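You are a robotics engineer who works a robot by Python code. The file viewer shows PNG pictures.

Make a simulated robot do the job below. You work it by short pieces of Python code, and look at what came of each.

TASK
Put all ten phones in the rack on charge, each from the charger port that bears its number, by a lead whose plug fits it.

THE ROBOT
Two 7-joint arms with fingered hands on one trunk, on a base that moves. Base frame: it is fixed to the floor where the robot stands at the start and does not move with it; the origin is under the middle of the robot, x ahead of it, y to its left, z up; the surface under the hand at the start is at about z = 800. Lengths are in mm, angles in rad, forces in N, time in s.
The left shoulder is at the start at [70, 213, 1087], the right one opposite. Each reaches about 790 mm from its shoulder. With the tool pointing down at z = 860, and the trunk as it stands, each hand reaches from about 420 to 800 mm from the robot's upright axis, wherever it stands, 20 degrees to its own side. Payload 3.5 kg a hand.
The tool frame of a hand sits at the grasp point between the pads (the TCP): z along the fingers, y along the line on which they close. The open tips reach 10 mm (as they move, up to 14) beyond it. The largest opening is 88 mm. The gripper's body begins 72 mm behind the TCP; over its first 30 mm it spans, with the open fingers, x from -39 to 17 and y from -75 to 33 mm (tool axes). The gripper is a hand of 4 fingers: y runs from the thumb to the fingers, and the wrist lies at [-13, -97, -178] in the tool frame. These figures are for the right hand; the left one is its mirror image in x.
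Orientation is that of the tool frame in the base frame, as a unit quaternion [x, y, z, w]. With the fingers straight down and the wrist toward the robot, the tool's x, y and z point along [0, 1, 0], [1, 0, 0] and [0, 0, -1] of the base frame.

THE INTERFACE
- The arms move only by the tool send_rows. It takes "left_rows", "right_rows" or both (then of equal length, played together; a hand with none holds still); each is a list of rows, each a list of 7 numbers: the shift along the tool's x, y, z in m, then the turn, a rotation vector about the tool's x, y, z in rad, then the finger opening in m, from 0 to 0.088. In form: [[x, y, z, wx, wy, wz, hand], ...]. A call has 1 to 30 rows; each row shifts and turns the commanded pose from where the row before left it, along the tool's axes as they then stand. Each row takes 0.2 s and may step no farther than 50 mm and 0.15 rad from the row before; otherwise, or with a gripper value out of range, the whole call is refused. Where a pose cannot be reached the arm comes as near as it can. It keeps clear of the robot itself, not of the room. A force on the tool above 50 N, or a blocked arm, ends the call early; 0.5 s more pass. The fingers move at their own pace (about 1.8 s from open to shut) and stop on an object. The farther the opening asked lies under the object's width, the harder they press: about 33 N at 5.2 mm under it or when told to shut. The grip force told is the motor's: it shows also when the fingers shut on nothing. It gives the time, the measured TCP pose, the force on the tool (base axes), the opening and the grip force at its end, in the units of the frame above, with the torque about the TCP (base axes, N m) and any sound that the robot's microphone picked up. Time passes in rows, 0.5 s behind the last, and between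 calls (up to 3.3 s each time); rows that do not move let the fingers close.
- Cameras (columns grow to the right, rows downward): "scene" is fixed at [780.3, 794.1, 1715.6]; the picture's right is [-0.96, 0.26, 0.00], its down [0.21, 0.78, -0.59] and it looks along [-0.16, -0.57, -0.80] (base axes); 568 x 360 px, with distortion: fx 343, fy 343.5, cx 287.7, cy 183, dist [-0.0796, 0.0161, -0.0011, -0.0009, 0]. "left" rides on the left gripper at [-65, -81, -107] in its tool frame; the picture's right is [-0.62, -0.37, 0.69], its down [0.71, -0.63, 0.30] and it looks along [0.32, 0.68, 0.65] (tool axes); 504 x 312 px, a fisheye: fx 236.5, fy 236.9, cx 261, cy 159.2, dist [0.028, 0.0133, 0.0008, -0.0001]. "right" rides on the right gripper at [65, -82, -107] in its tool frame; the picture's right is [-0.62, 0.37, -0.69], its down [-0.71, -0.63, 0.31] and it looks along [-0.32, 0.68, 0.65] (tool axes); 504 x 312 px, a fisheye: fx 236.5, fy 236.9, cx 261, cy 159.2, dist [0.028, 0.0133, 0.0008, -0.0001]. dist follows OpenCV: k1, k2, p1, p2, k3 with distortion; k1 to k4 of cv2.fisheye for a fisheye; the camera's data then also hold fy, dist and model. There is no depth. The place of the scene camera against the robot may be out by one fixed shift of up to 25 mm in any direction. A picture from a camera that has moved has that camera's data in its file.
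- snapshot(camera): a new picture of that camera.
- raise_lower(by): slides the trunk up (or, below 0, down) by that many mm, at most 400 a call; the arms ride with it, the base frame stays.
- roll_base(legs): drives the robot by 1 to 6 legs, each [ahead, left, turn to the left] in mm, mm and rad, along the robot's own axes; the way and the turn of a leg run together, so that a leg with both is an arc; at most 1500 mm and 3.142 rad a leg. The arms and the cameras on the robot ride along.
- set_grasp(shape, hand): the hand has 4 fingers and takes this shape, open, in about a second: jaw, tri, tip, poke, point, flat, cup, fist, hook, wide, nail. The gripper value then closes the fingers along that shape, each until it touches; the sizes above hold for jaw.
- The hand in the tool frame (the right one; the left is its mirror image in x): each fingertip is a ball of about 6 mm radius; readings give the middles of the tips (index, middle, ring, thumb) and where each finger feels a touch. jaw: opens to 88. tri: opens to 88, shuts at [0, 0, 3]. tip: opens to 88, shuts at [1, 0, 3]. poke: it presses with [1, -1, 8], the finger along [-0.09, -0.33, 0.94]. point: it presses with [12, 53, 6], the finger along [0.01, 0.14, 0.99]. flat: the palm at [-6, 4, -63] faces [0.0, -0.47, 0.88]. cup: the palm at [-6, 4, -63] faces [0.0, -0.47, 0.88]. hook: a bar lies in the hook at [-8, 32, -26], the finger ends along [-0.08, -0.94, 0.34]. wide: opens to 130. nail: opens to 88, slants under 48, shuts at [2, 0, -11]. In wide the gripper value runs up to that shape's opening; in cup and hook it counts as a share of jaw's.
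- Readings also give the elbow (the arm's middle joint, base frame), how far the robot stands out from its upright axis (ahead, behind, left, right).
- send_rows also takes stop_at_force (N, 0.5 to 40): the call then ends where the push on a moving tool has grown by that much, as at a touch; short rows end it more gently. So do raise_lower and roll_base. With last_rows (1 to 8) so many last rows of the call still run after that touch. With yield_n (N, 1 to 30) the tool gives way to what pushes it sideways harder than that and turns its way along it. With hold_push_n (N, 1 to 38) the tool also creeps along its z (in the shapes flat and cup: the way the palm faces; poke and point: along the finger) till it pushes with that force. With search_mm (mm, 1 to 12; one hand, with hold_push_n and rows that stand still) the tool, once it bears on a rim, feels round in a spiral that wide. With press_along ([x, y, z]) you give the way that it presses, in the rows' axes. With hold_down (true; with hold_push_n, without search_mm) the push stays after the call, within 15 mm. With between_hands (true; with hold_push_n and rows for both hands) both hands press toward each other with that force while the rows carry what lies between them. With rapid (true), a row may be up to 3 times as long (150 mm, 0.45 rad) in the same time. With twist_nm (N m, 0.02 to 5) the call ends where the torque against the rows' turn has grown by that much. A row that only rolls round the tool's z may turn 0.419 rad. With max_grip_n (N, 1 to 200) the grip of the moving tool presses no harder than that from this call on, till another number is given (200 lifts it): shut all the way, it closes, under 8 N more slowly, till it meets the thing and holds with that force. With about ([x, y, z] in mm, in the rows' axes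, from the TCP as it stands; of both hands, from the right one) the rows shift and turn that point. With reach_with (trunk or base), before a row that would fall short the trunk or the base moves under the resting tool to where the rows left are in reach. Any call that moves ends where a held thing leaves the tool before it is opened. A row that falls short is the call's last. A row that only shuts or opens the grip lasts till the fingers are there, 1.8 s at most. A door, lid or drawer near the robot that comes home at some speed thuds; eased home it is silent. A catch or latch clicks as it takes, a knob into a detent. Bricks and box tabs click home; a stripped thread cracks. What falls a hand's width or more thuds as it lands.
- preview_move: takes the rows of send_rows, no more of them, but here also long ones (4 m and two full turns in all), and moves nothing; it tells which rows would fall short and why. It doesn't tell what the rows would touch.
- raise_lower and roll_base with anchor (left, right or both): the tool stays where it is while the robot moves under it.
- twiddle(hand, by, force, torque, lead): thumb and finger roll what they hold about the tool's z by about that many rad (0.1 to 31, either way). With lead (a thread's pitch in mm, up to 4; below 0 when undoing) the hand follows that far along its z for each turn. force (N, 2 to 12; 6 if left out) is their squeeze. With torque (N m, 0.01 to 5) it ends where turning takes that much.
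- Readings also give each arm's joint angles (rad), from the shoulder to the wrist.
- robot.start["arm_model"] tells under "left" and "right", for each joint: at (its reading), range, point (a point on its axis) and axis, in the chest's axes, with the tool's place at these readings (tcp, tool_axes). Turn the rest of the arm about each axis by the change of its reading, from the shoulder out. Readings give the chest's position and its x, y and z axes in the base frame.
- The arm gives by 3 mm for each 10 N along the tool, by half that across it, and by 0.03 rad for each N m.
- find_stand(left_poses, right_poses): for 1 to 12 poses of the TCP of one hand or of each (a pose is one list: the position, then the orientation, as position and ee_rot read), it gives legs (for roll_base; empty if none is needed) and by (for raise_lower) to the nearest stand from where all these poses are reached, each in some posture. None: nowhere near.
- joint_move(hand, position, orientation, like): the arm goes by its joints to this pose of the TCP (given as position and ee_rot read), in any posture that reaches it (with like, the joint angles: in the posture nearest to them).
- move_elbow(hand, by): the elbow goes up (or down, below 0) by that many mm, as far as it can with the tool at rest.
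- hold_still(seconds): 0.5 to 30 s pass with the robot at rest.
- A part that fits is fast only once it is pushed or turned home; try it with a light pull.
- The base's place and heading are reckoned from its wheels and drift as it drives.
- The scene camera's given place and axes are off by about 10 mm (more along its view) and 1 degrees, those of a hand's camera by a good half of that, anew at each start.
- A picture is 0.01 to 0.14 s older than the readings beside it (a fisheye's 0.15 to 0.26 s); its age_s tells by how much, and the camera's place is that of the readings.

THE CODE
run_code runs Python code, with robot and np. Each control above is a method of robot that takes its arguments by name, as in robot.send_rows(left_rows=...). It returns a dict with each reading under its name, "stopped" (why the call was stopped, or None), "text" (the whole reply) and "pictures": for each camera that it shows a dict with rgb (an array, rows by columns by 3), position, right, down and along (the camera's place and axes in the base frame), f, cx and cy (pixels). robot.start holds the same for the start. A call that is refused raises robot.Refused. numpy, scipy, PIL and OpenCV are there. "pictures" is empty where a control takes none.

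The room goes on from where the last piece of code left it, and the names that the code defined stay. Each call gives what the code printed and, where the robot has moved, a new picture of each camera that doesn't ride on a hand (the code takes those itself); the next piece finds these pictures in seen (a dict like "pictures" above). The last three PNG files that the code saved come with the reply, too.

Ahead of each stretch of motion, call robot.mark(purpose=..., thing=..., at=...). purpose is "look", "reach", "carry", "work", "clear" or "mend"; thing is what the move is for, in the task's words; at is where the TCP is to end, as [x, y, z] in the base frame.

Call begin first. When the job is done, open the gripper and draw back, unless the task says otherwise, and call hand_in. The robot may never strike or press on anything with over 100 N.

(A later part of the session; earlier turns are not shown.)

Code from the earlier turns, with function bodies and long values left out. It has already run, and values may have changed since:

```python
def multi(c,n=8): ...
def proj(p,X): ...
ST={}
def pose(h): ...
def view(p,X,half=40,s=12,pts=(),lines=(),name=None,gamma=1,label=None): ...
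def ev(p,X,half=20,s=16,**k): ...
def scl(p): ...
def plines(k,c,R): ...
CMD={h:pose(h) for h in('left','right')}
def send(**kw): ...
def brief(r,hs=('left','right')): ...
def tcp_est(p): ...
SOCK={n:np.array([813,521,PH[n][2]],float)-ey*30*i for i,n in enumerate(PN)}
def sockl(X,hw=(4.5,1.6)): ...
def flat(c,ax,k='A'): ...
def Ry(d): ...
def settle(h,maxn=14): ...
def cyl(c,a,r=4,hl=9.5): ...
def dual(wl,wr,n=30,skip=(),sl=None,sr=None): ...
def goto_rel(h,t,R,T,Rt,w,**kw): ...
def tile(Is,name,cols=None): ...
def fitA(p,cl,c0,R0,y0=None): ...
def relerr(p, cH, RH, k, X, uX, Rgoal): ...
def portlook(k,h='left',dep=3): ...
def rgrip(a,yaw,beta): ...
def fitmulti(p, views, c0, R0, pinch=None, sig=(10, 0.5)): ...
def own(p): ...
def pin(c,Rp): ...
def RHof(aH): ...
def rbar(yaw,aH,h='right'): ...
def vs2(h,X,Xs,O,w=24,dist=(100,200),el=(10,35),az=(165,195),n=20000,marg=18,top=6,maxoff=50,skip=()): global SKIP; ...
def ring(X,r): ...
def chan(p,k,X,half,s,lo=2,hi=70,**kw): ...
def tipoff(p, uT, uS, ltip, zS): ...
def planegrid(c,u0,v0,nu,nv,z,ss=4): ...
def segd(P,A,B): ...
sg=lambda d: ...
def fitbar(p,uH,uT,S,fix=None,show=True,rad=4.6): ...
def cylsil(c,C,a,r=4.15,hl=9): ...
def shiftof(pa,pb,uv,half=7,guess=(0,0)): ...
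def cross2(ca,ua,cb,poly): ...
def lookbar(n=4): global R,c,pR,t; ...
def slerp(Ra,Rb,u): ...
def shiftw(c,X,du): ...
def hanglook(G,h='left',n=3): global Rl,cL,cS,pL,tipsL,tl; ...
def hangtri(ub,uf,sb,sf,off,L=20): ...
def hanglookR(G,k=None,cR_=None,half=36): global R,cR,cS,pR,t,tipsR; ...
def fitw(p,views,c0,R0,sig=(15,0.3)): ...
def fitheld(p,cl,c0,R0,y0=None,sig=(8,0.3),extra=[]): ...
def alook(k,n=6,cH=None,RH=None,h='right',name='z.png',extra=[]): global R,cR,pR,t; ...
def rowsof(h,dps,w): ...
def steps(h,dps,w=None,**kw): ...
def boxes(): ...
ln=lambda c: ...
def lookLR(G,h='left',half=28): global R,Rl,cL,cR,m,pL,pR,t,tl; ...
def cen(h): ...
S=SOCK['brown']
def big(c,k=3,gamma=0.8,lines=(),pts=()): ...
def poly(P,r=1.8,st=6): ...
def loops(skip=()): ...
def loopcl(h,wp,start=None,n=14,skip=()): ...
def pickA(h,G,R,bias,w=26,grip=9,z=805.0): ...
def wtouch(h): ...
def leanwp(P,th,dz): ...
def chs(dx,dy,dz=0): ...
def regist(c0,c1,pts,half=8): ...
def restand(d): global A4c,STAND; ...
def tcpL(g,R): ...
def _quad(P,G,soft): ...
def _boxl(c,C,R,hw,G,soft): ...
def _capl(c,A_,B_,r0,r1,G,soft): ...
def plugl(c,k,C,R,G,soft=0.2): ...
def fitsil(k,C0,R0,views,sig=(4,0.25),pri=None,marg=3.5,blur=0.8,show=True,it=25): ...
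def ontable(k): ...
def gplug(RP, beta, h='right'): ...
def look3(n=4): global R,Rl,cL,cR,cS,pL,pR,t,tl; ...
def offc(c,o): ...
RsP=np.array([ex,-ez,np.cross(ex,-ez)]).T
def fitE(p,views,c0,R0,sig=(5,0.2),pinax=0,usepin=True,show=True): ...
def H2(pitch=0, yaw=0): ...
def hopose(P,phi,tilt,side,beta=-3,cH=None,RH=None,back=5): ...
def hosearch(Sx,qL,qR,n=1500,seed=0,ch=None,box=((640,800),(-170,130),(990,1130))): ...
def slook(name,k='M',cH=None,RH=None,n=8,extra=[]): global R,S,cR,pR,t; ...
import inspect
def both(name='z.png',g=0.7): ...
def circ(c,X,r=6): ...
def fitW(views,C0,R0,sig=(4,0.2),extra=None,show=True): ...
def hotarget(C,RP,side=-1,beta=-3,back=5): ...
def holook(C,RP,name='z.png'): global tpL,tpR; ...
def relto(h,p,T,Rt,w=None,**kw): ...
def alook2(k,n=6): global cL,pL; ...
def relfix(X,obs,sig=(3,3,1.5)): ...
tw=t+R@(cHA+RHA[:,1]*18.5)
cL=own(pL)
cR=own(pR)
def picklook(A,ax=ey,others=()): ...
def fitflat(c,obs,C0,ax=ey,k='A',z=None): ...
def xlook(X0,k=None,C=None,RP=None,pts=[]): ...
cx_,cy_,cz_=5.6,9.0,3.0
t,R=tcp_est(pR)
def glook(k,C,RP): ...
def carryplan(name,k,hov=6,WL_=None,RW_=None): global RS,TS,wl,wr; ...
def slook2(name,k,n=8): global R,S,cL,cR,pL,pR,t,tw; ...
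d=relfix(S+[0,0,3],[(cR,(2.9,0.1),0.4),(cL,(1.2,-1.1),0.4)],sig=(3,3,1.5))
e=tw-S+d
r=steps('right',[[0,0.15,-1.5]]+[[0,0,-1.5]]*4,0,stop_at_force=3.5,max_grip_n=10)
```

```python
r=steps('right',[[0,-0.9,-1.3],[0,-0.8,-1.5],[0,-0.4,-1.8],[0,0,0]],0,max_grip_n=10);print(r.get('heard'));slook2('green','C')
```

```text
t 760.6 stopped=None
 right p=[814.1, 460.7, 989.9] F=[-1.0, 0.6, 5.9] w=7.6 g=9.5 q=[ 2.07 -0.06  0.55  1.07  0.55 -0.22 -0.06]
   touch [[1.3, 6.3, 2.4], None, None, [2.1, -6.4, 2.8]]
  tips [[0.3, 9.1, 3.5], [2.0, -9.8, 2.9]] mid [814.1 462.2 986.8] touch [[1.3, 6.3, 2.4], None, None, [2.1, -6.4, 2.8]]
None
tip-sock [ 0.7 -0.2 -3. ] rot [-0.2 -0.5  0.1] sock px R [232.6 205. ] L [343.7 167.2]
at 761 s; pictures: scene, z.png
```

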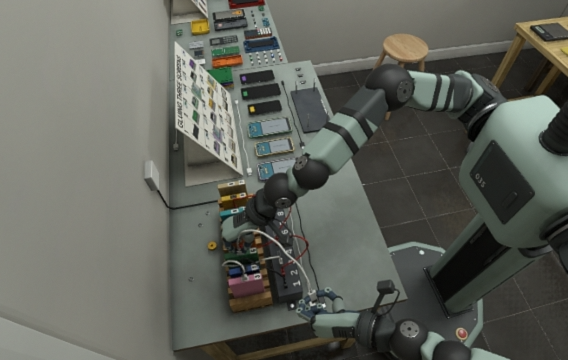

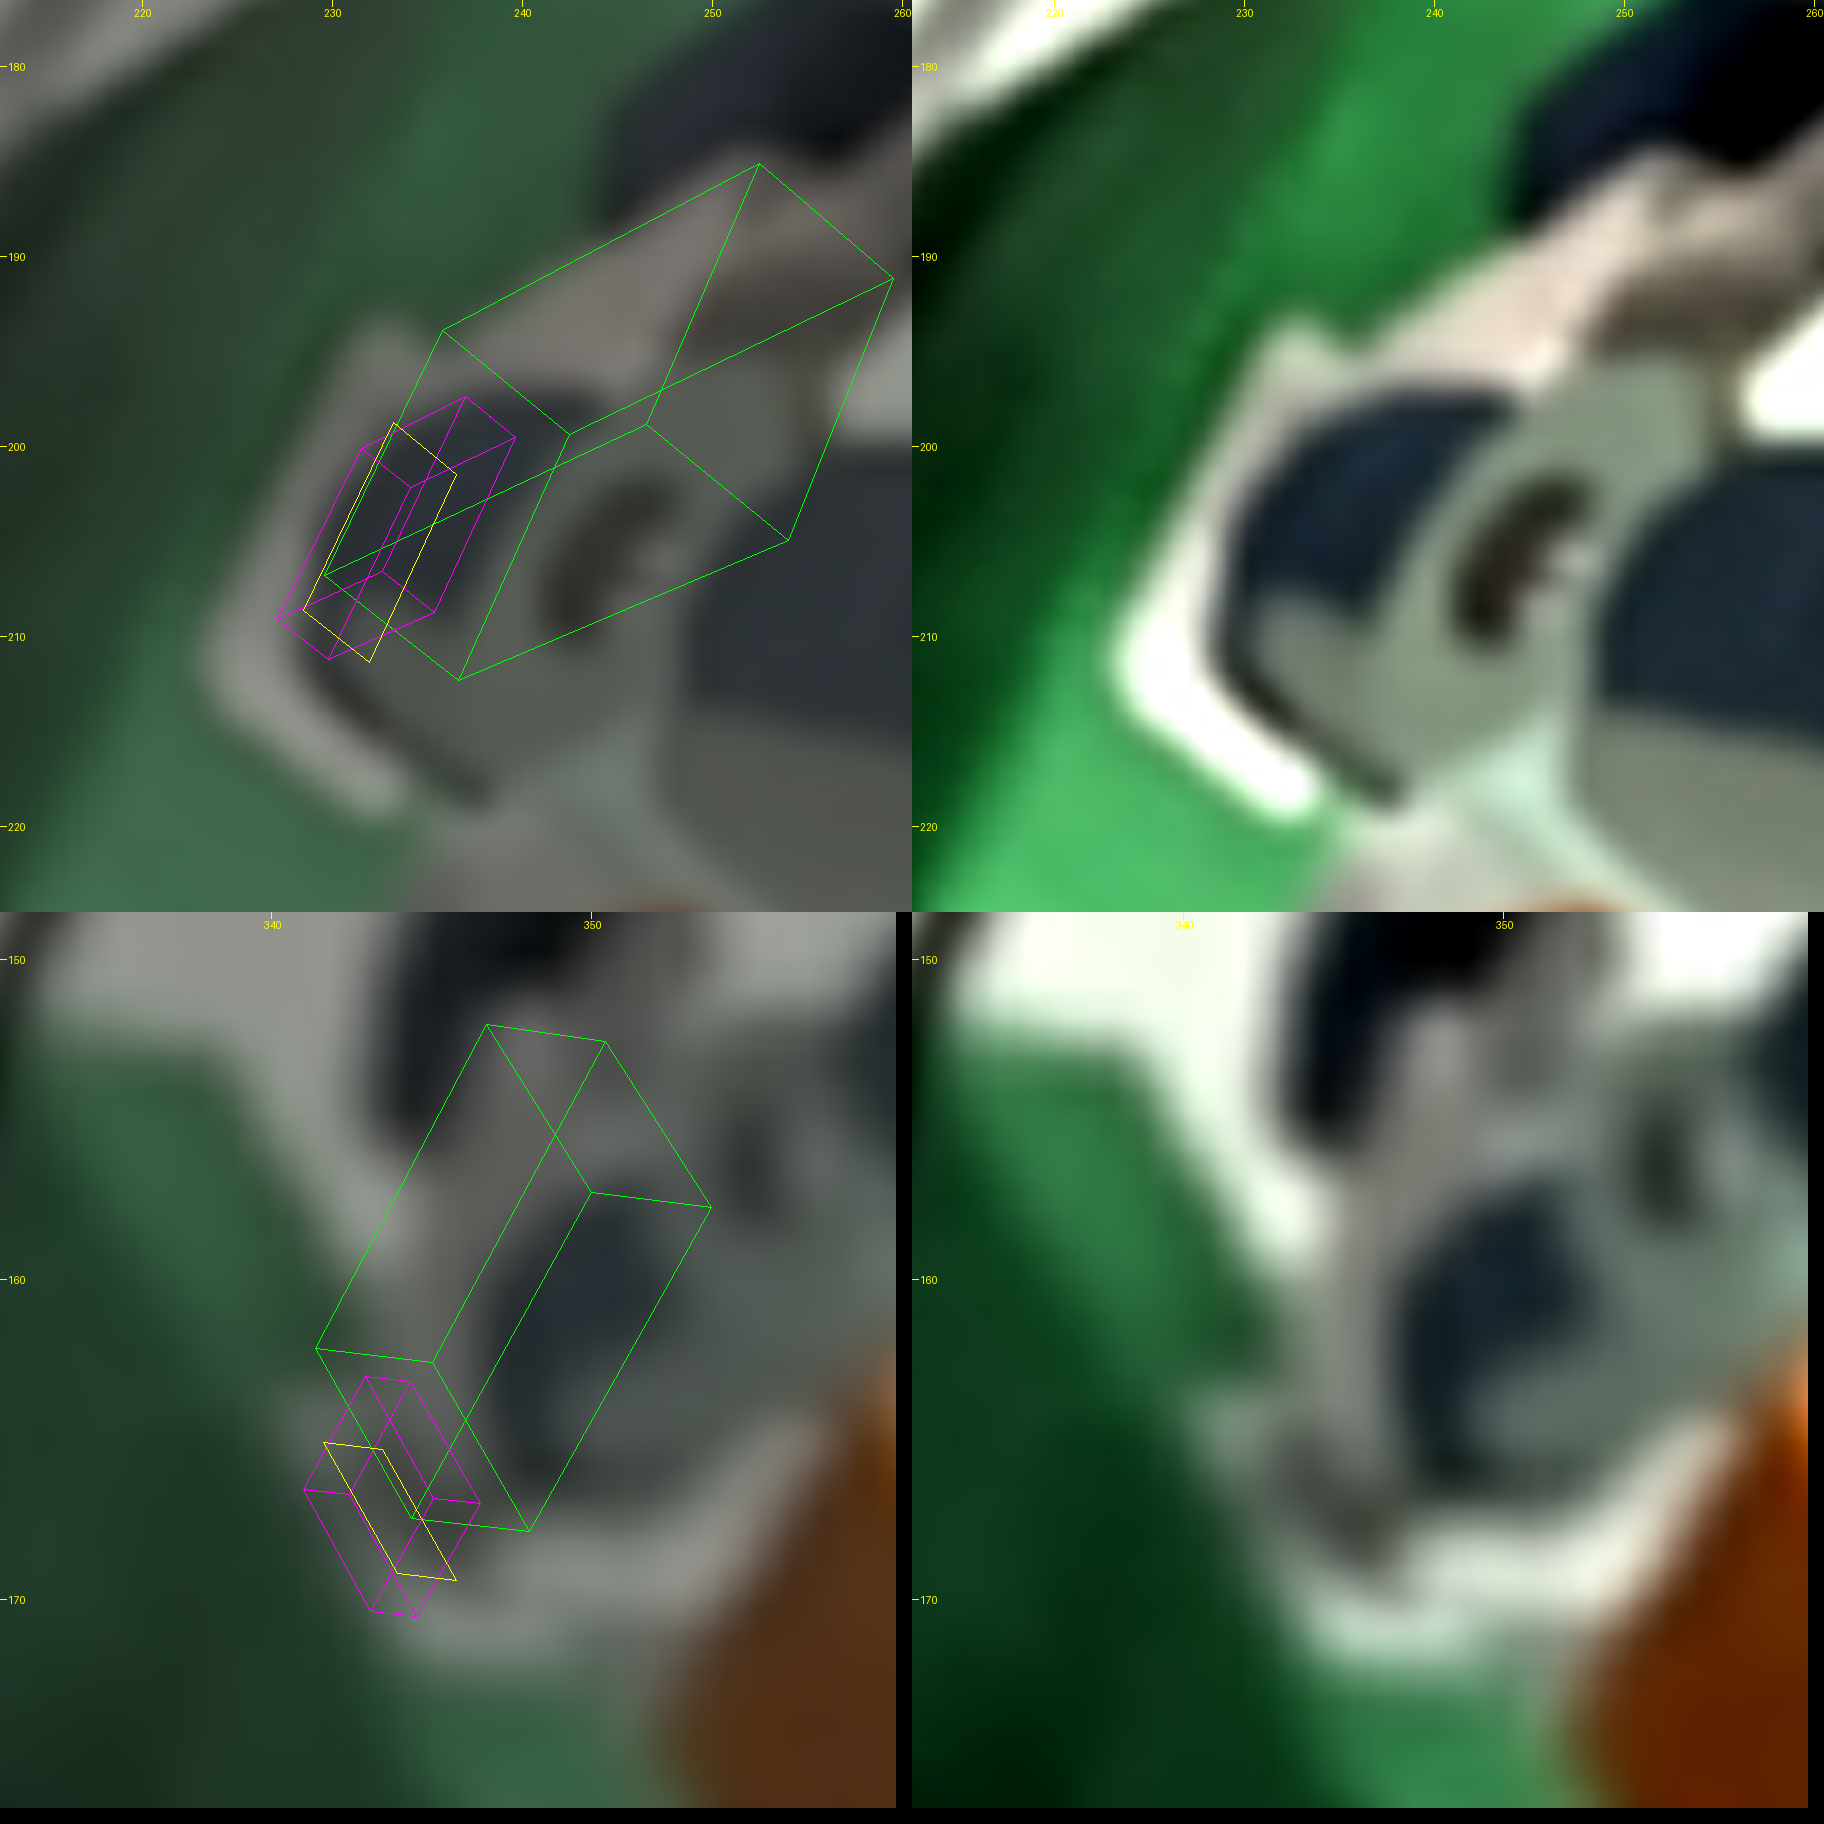

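```python
r=steps('right',[[0,0,-2],[0,0,-2],[0,0,-1.5],[0,0,0]],0,max_grip_n=10);print(r.get('heard'));slook2('green','C')
```

```text
t 761.7 stopped=None
 right p=[812.2, 459.9, 983.7] F=[-0.9, 0.2, 5.4] w=7.1 g=9.7 q=[ 2.06 -0.07  0.55  1.07  0.54 -0.21 -0.06]
   touch [[2.7, 6.2, 2.0], None, None, [0.9, -6.4, 1.8]]
  tips [[2.5, 7.2, 2.3], [1.4, -8.6, 1.4]] mid [811.8 462.1 982. ] touch [[2.7, 6.2, 2.0], None, None, [0.9, -6.4, 1.8]]
None
tip-sock [-0.9 -0.5 -9.4] rot [-0.2 -0.3  0.2] sock px R [238.5 200.4] L [343.7 167.2]
at 762 s; pictures: scene, z.png
```

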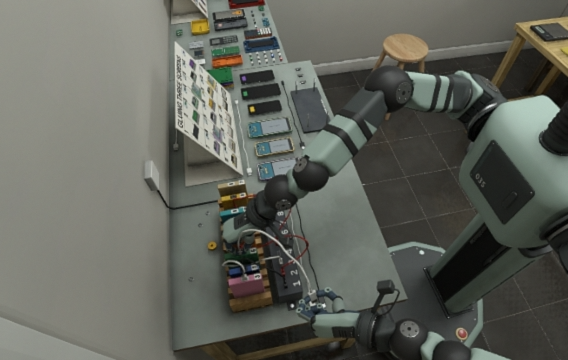

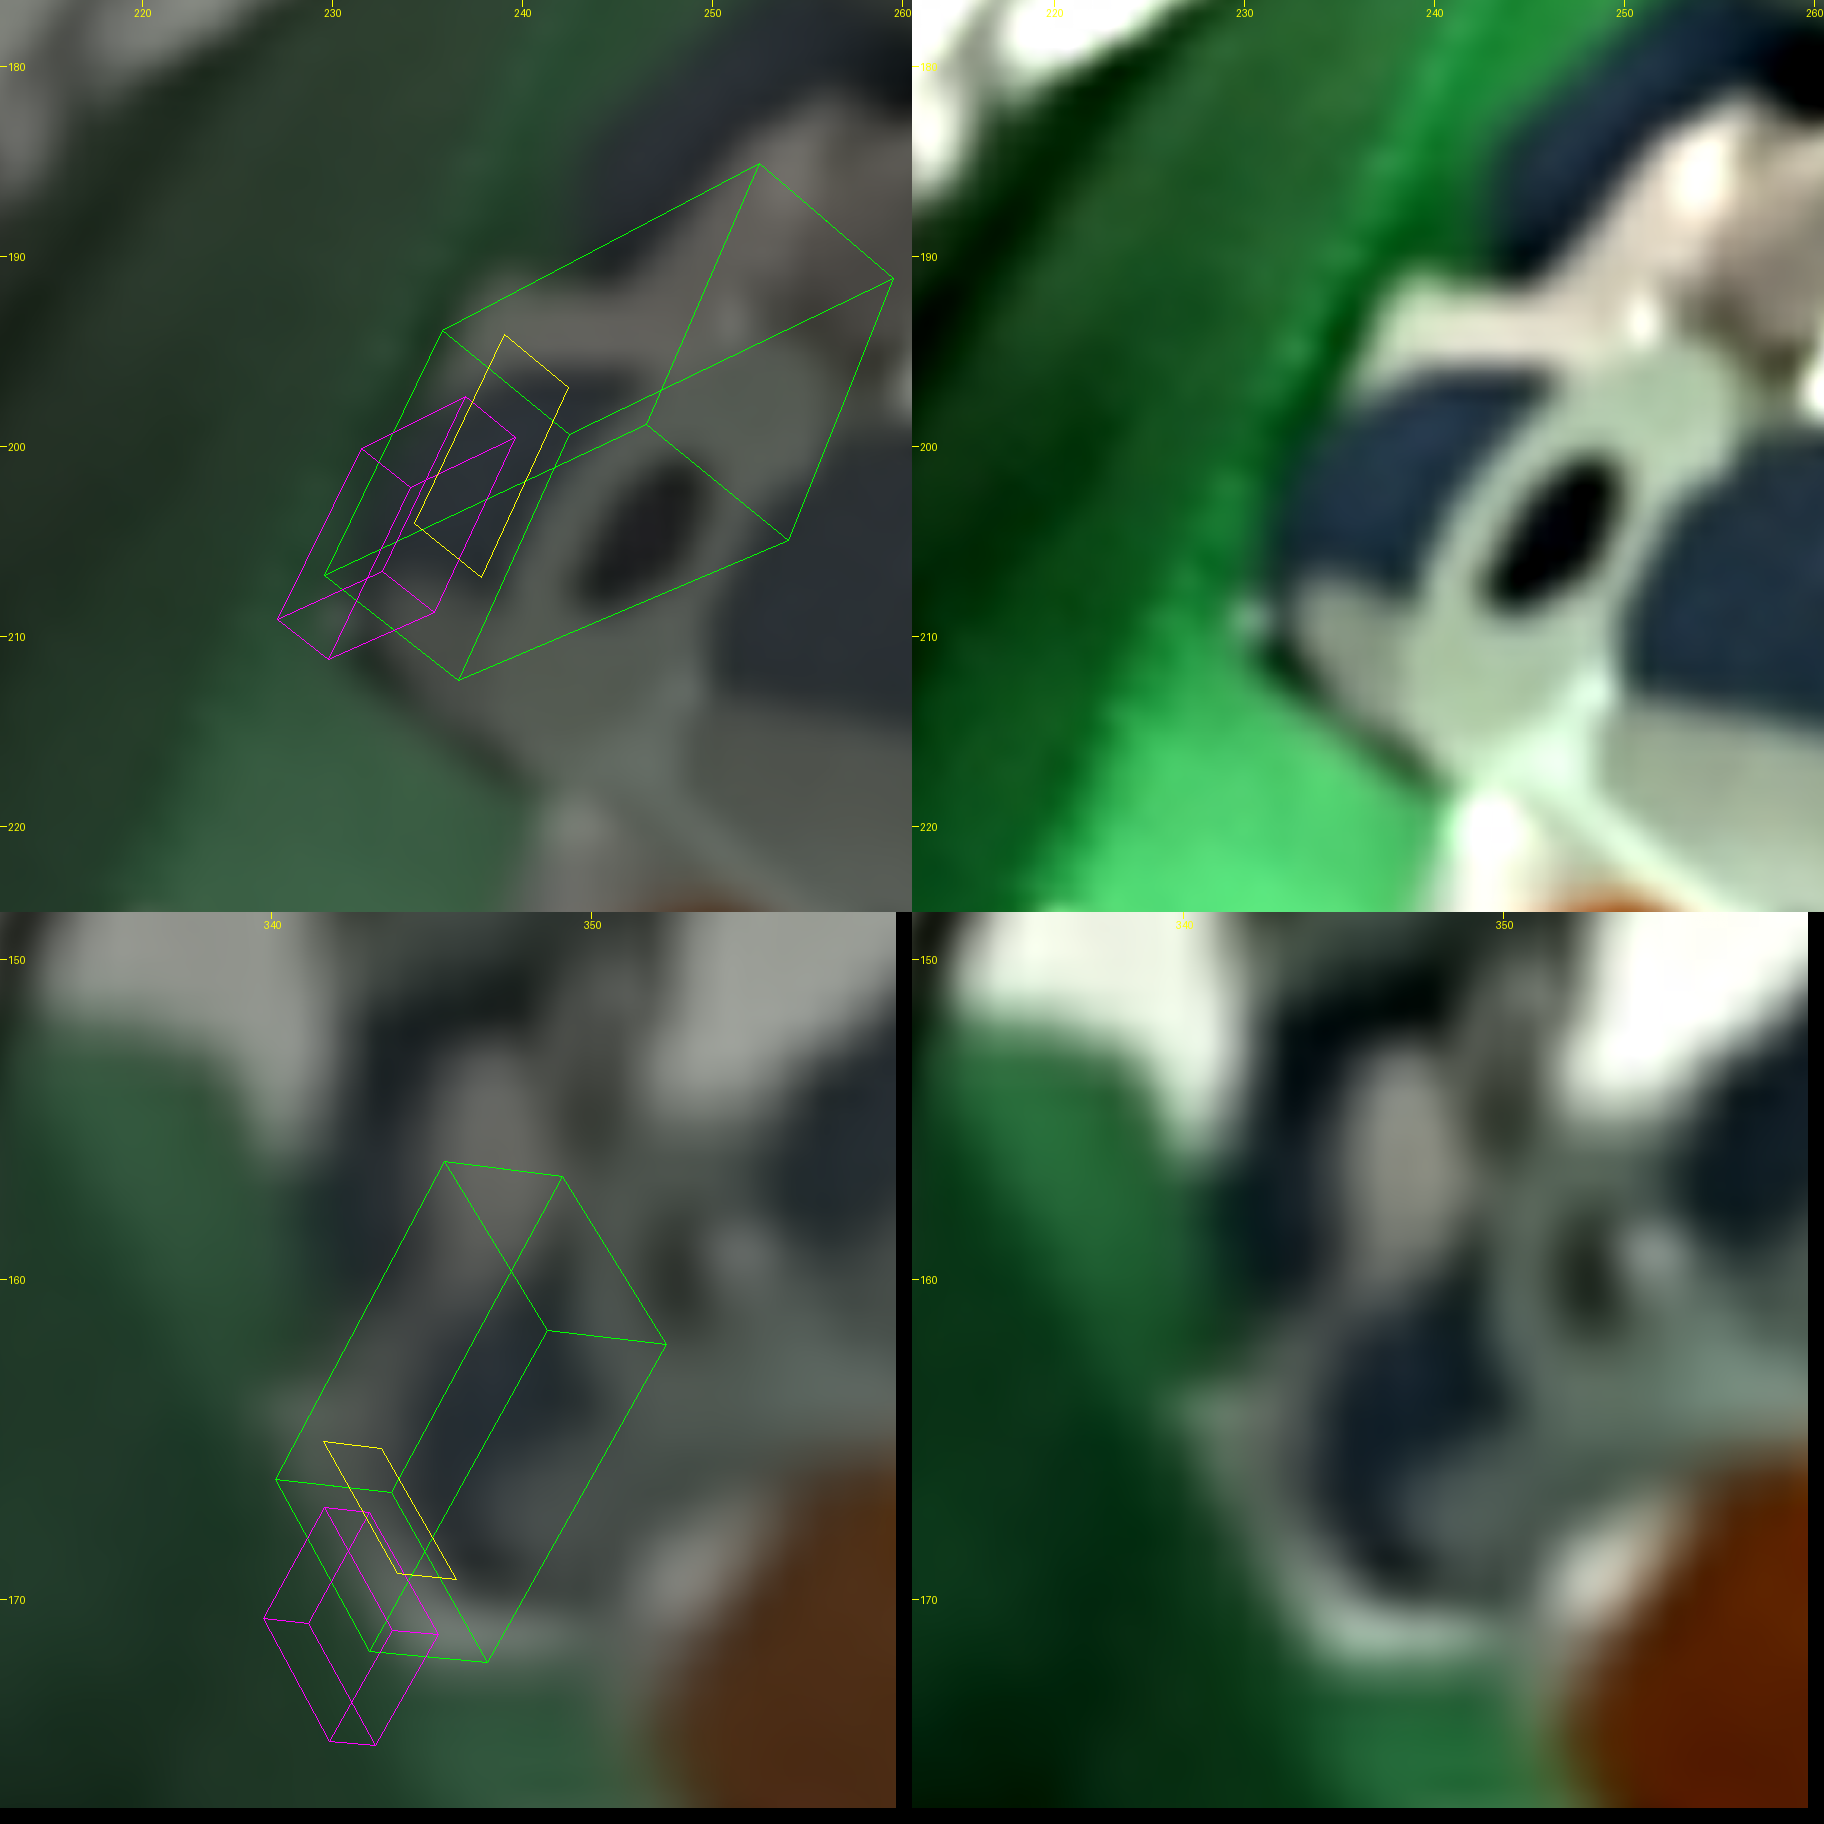

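```python
look3(14);cS=scl(multi('scene',14));X=S+[0,0,12]
tp=[t+R@np.array(ST['right_fingertips'][i]) for i in(0,3)]
tile([view(cR,(250,195),34,13,gamma=0.7),view(cL,X,18,25,gamma=0.7),view(cS,X,16,28,gamma=0.7),view(cR,(260,156),150,3,gamma=0.7)],'z.png',2)
print(tp,S)
```

```text
[array([820.44, 461.81, 982.34]), array([804.58, 462.12, 982.27])] [813.81 460.55 971.1 ]
at 762 s; pictures: z.png
```

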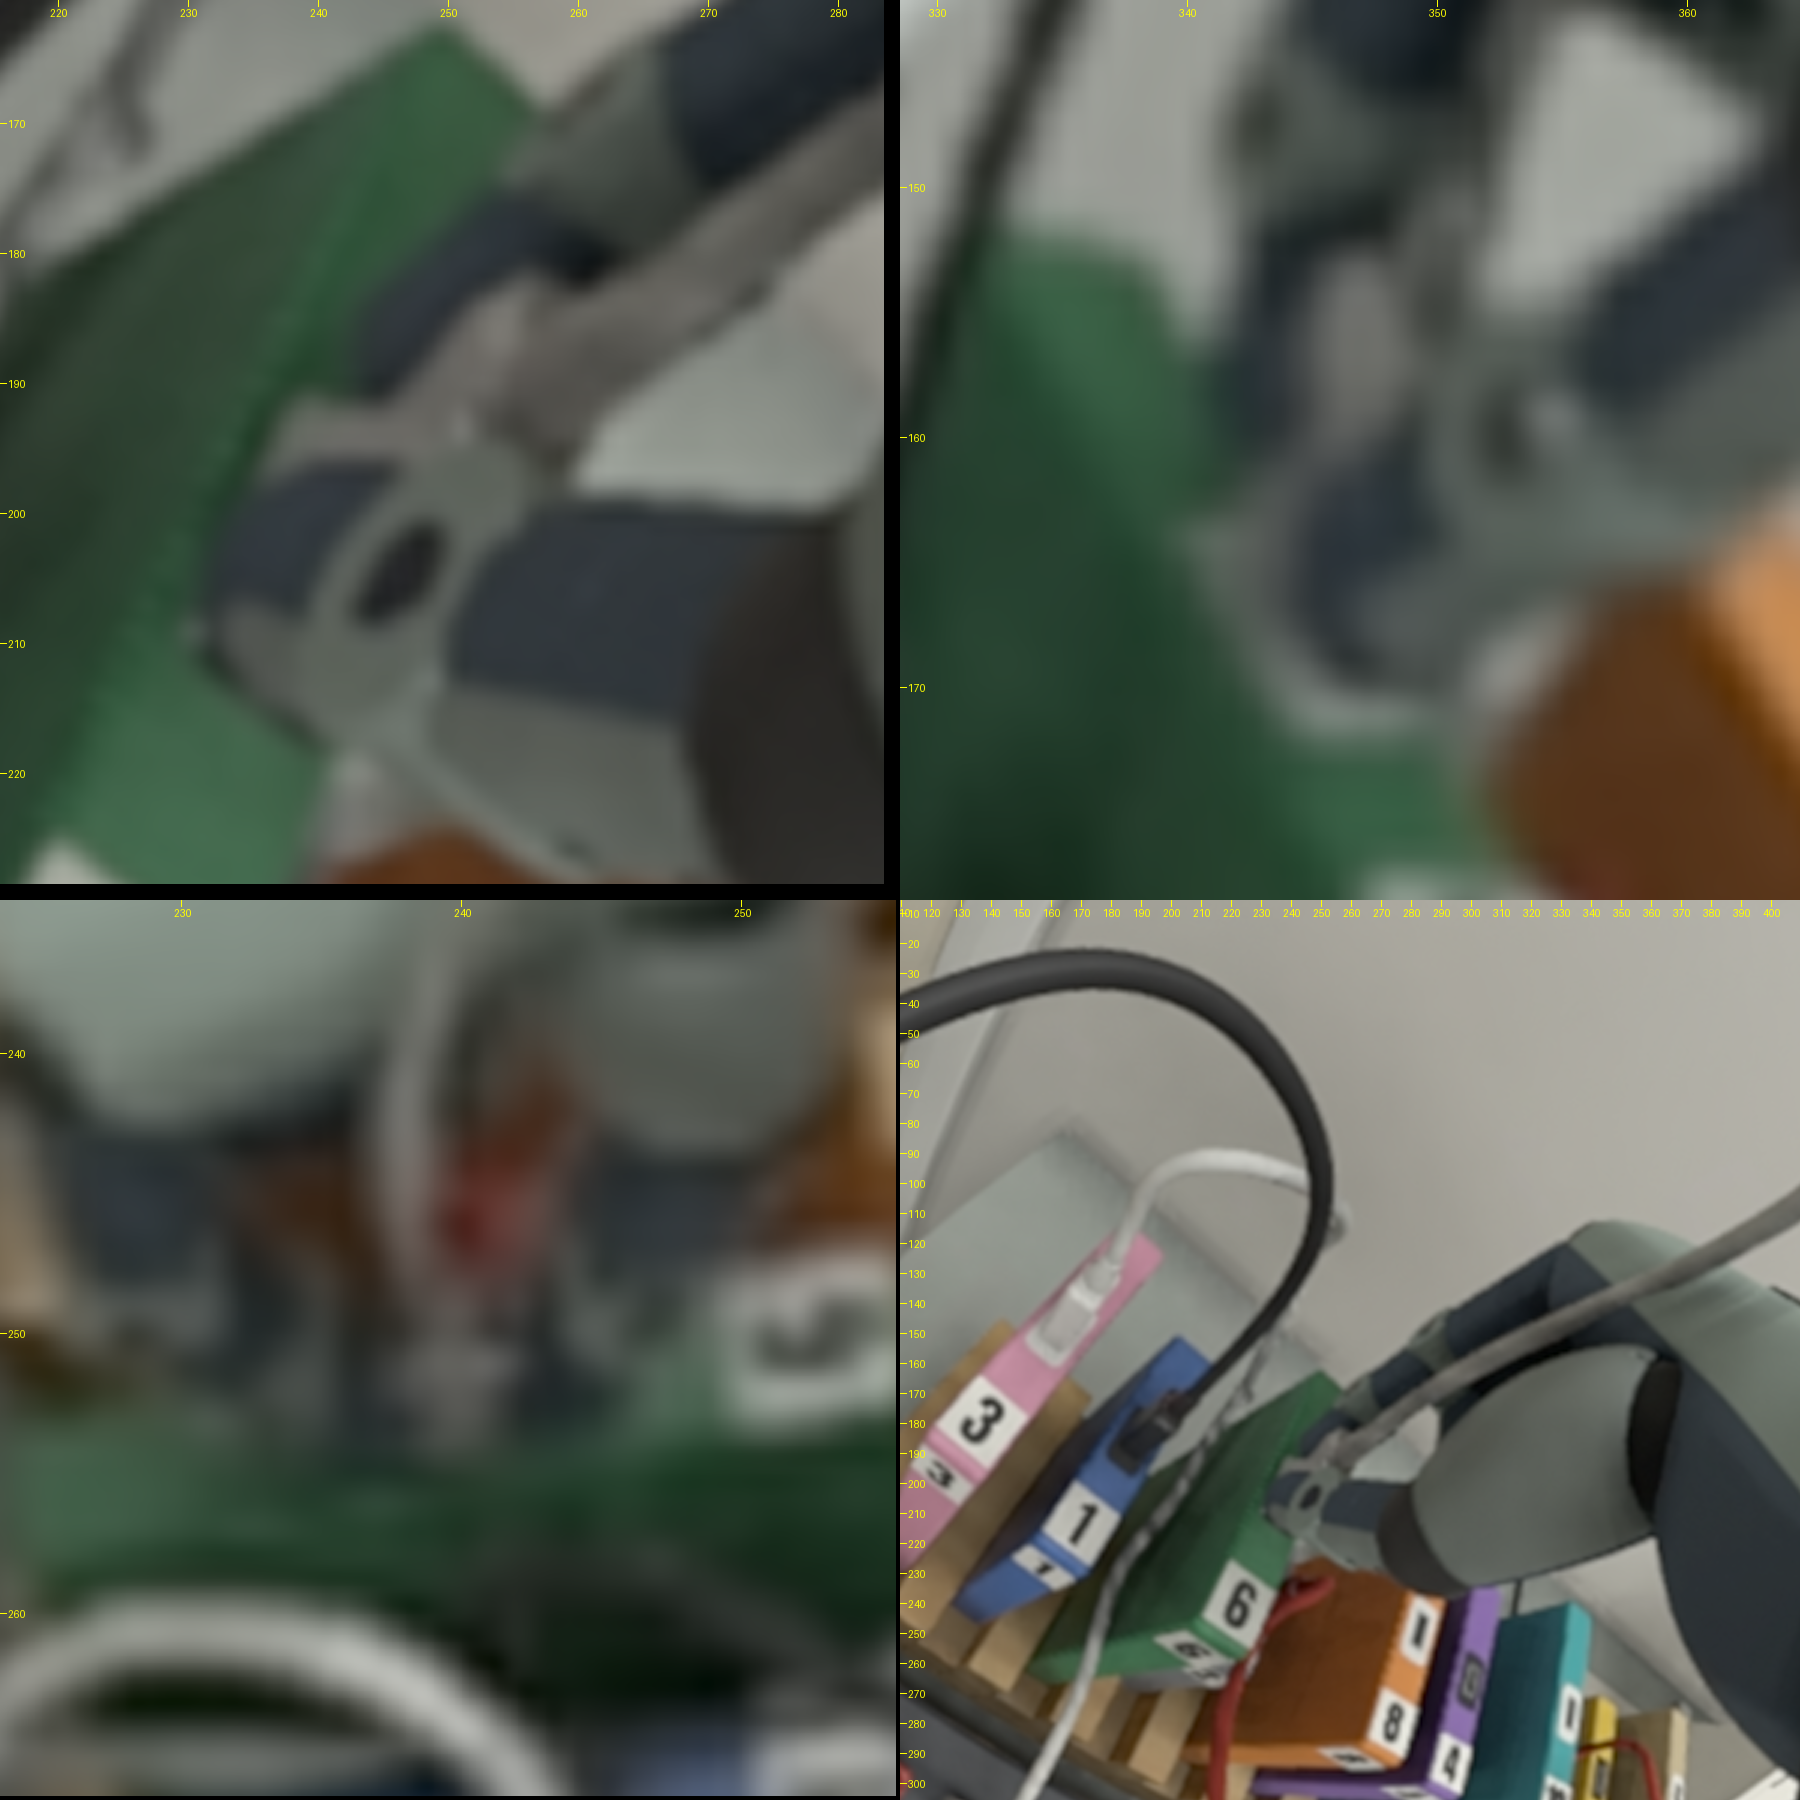

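```python
oR4=[((cx_,-cy_,cz_),(255.7,181.3)),((-cx_,-cy_,cz_),(250.3,193.5)),((cx_,-cy_,cz_),(cx_,cy_,cz_),(245,191.3))]
oL4=[((cx_,-cy_,cz_),(346.3,152.3))]
Sx=S+[0,-1.5,0]
def exs(c,r_):
    tip=c+r_[:,1]*15.9;return [(tip[0]-Sx[0])/1.0,(tip[1]-Sx[1])/1.0]
C4,R4=fitW([(cR,0.7,oR4),(cL,0.8,oL4)],Sx+[0,0,14],RsP,sig=(6,0.15),extra=exs)
print(C4-Sx,'tip',C4+R4[:,1]*15.9-Sx,R4[:,1],R4[:,0]);print([(R4.T@(x-C4)).round(1) for x in tp])
tile([view(cR,(250,195),34,13,gamma=0.7,lines=plines('C',C4,R4)+[sockl(Sx)]+[circ(cR,x) for x in tp]),view(cL,X,18,25,gamma=0.7,lines=plines('C',C4,R4)+[sockl(Sx)]+[circ(cL,x) for x in tp])],'z.png',2)
```

```text
res [ 0.5 -0.1 -0.1  0.2 -0.3 -0.1  0.3] offs [-0.   0.6  0.3 -0.7] 
 d(local) [-0.4  2.   1.3] rot(local) [-9.4  2.7  1.7]
[-0.37  1.33 12.01] tip [-1.01 -1.24 -3.66] [-0.04 -0.16 -0.99] [ 1.   -0.09 -0.03]
[array([6.9, 0.2, 2.1]), array([-9. ,  0.9,  1.1])]
at 762 s; pictures: z.png
```

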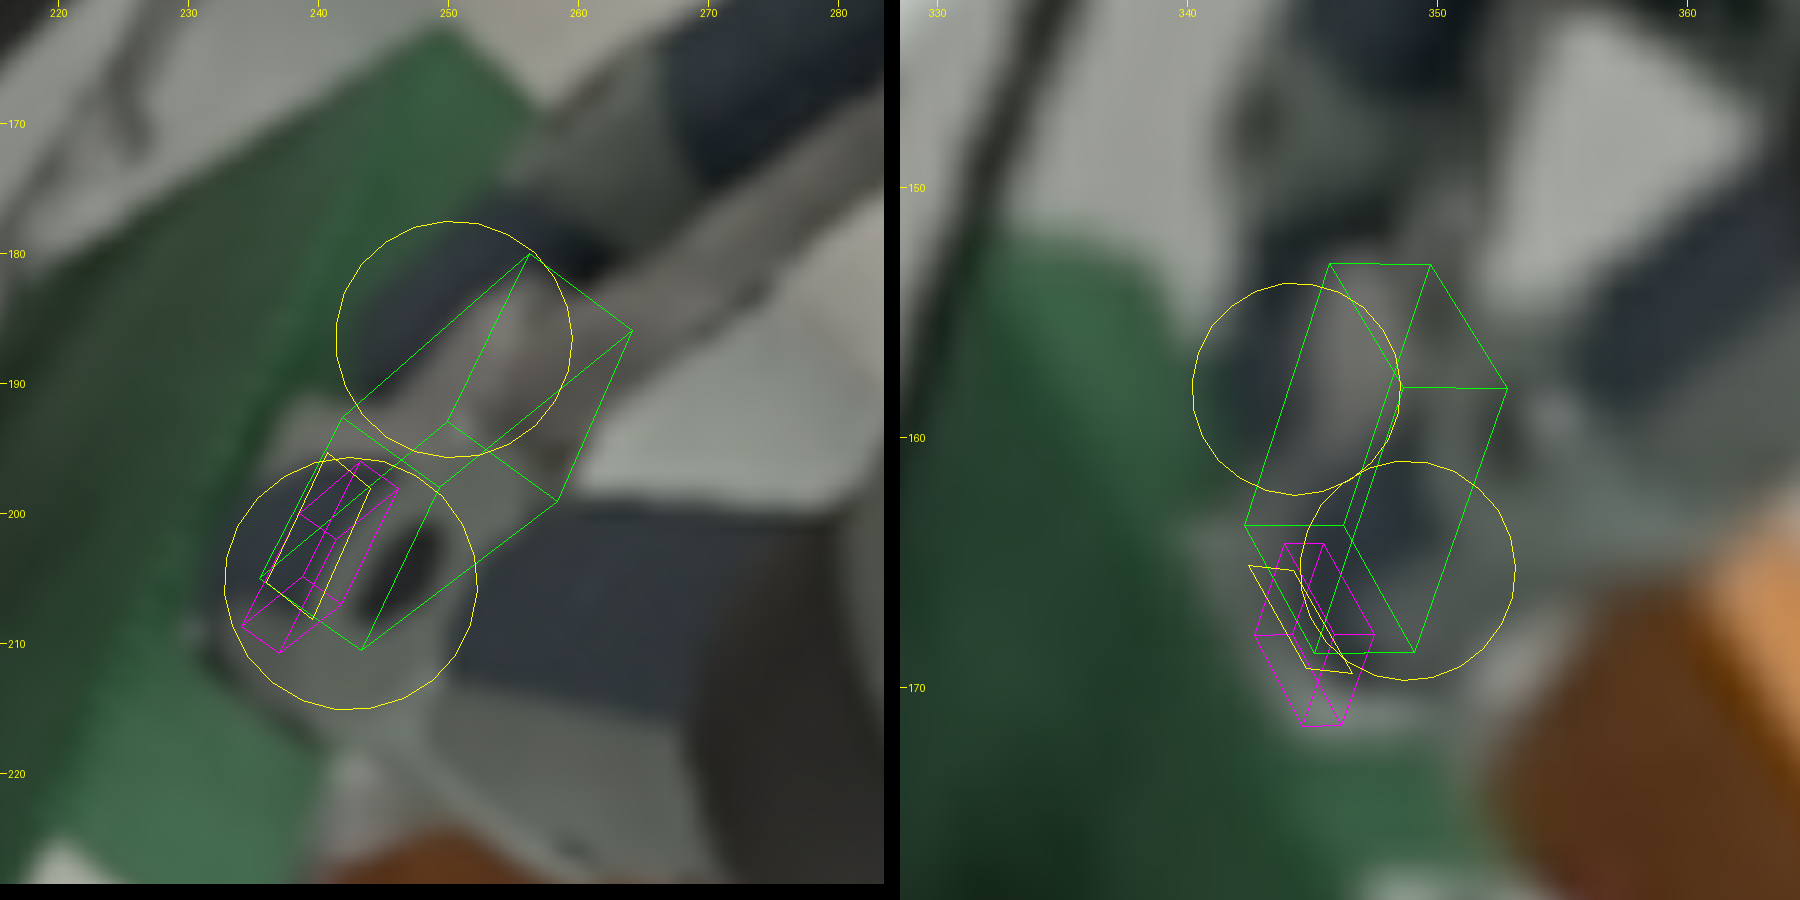

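```python
robot.mark(purpose='mend',thing='small plug in phone 6',at=[812.5,456.5,984])
r=steps('right',[[0.2,-1.2,0],[0.2,-1.2,0],[0.2,-1.1,0],[0,0,0]],0,max_grip_n=9);print(r.get('heard'))
def plook(name):
    global tp,X
    look3(10);X=SOCK[name]+[0,0,12];tp=[t+R@np.array(ST['right_fingertips'][i]) for i in(0,3)];print([(x-SOCK[name]).round(1) for x in tp])
    tile([view(cR,(248,195),26,17,gamma=0.7),view(cL,X,14,32,gamma=0.7),ev(cR,(248,195),26,17),ev(cL,X,14,32)],'z.png',2)
plook('green')
```

```text
t 762.7 stopped=None
 right p=[814.9, 458.4, 984.8] F=[-1.5, 1.4, 4.7] w=6.5 g=9.2 q=[ 2.06 -0.06  0.55  1.07  0.53 -0.21 -0.06]
   touch [[2.0, 5.5, 2.7], None, None, [2.1, -5.6, 1.5]]
  tips [[2.8, 6.6, 3.7], [3.0, -8.3, 1.8]] mid [814.5 461.6 982.3] touch [[2.0, 5.5, 2.7], None, None, [2.1, -5.6, 1.5]]
None
[array([ 7.7, -0.1, 10.3]), array([-7.2,  1.3, 11.4])]
at 763 s; pictures: scene, z.png
```

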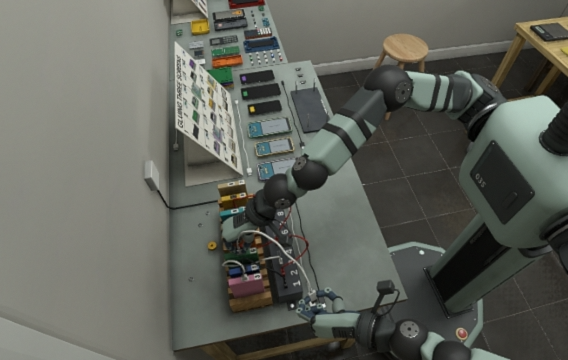

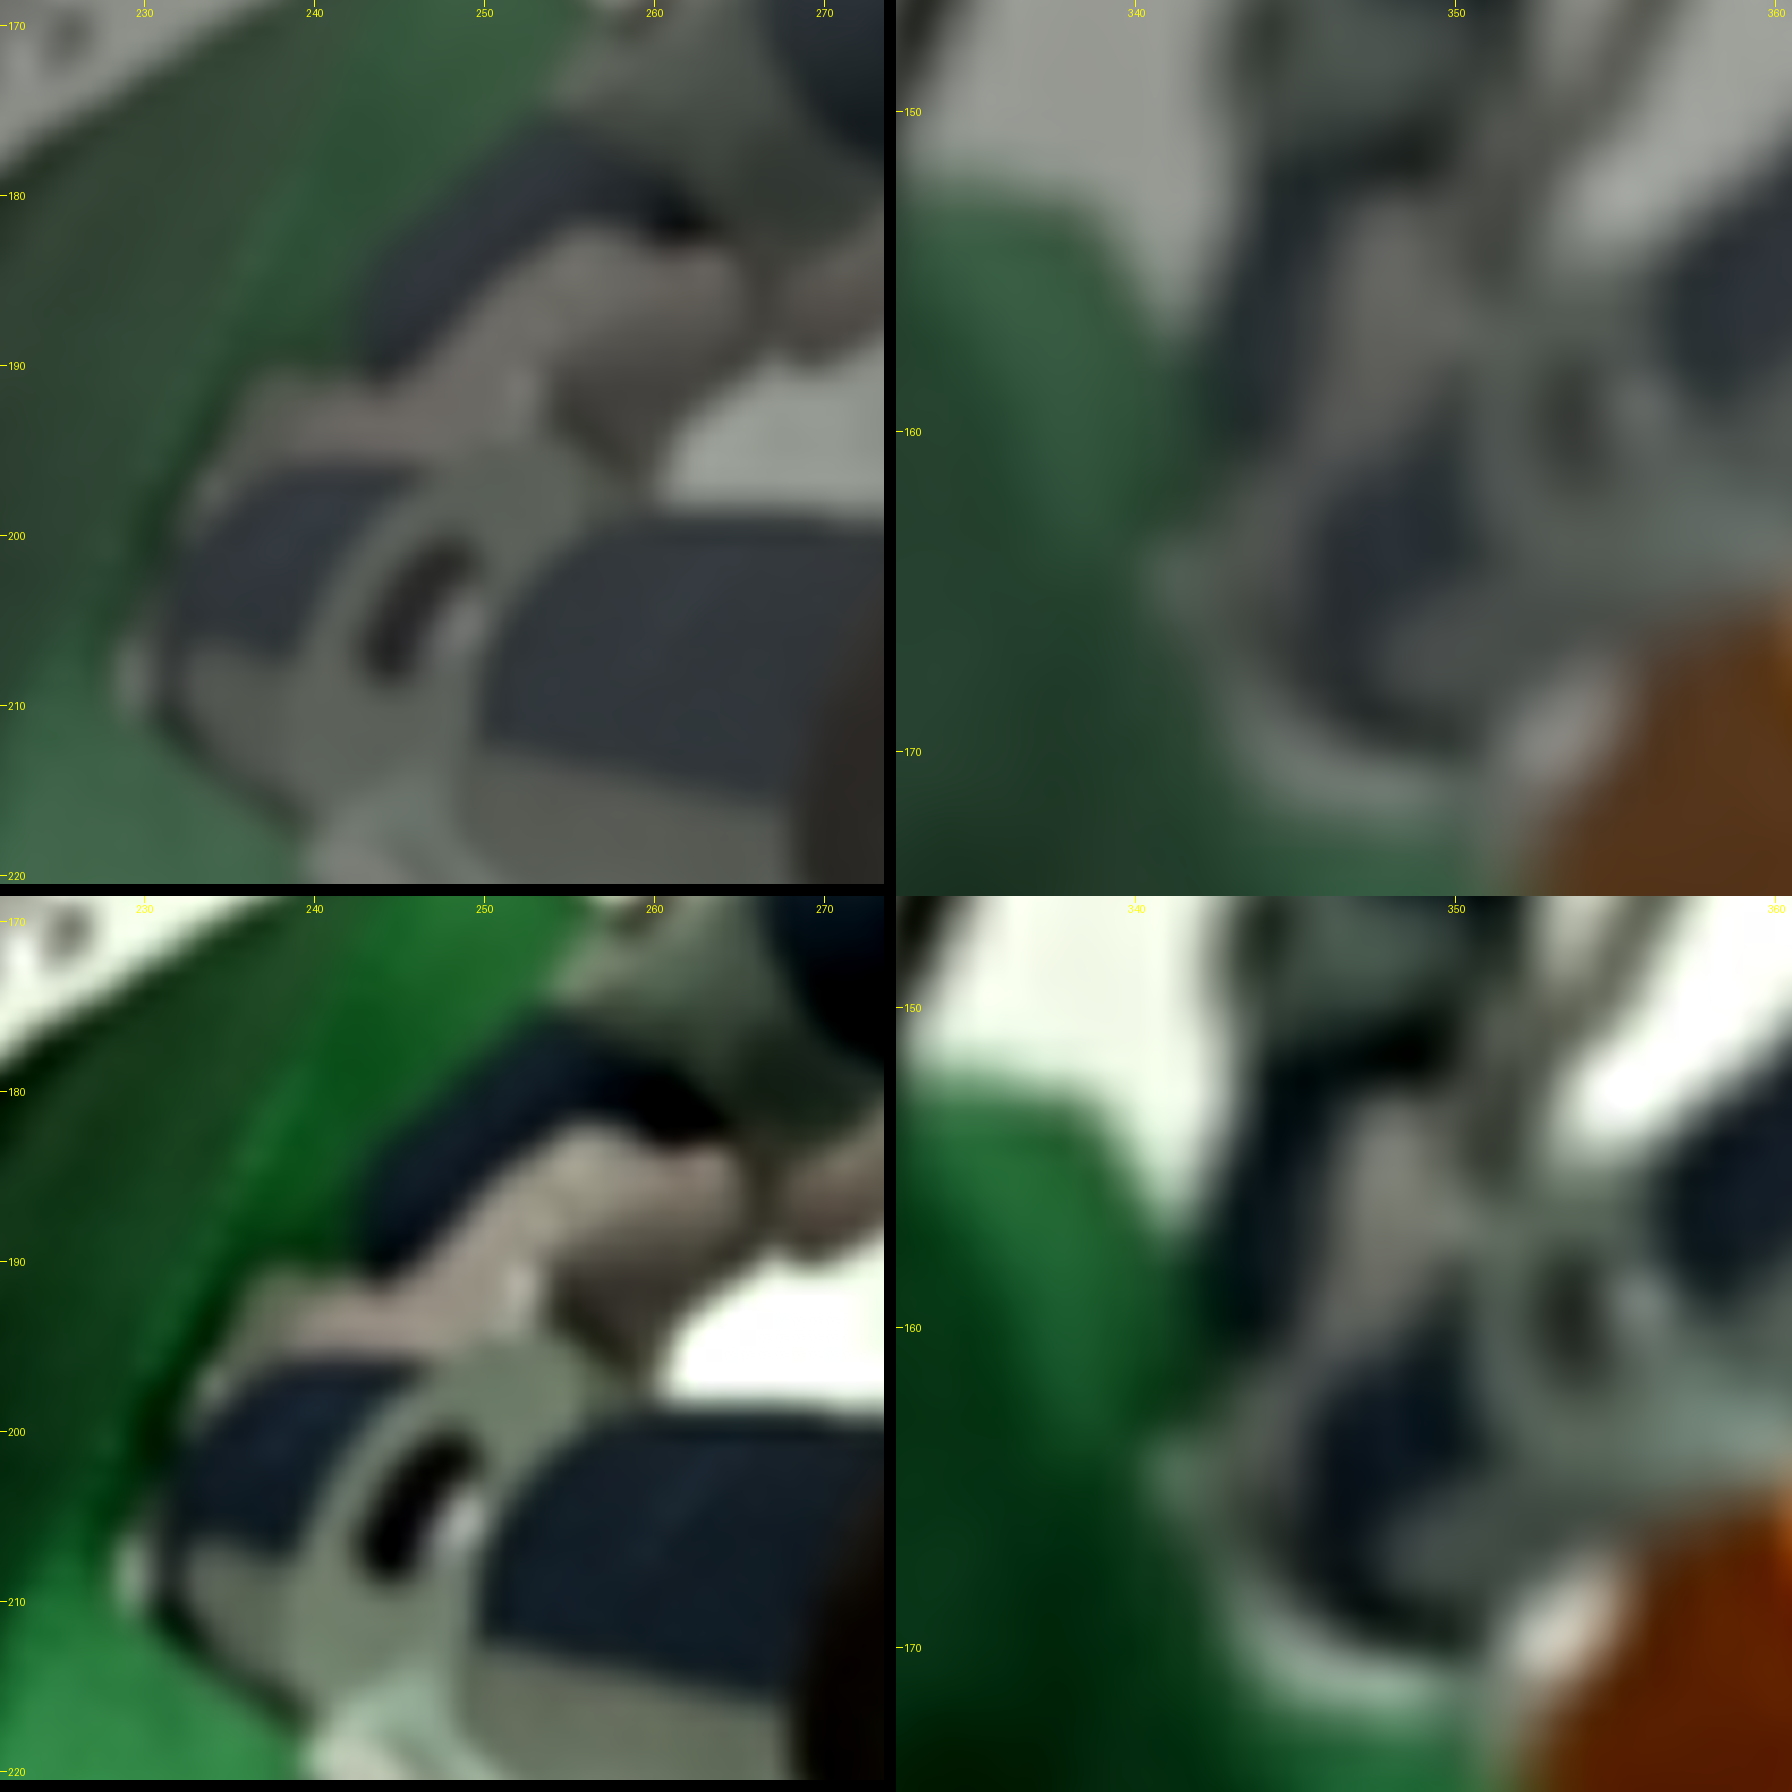

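```python
c0=CMD['right'][0];print(c0)
dz=993.3-c0[2]
r=send(right_rows=rowsof('right',[[0,0.5,2]],17)+rowsof('right',[[0,0.3,1.5],[0,0.2,(dz-3.5)/2],[0,0,(dz-3.5)/2],[0,0,0]],17));brief(r,['right']);print(r.get('heard'))
plook('green')
```

```text
[814.1 454.3 981.2]
t 764.2 stopped=None
 right p=[814.3, 456.1, 993.9] F=[0.2, -0.6, 1.2] w=19.2 g=0.1 q=[ 2.08 -0.06  0.55  1.06  0.55 -0.23 -0.07]
None
[array([14.2, -4.2, 20.4]), array([-12.8,  -2.3,  19.4])]
at 764 s; pictures: scene, z.png
```

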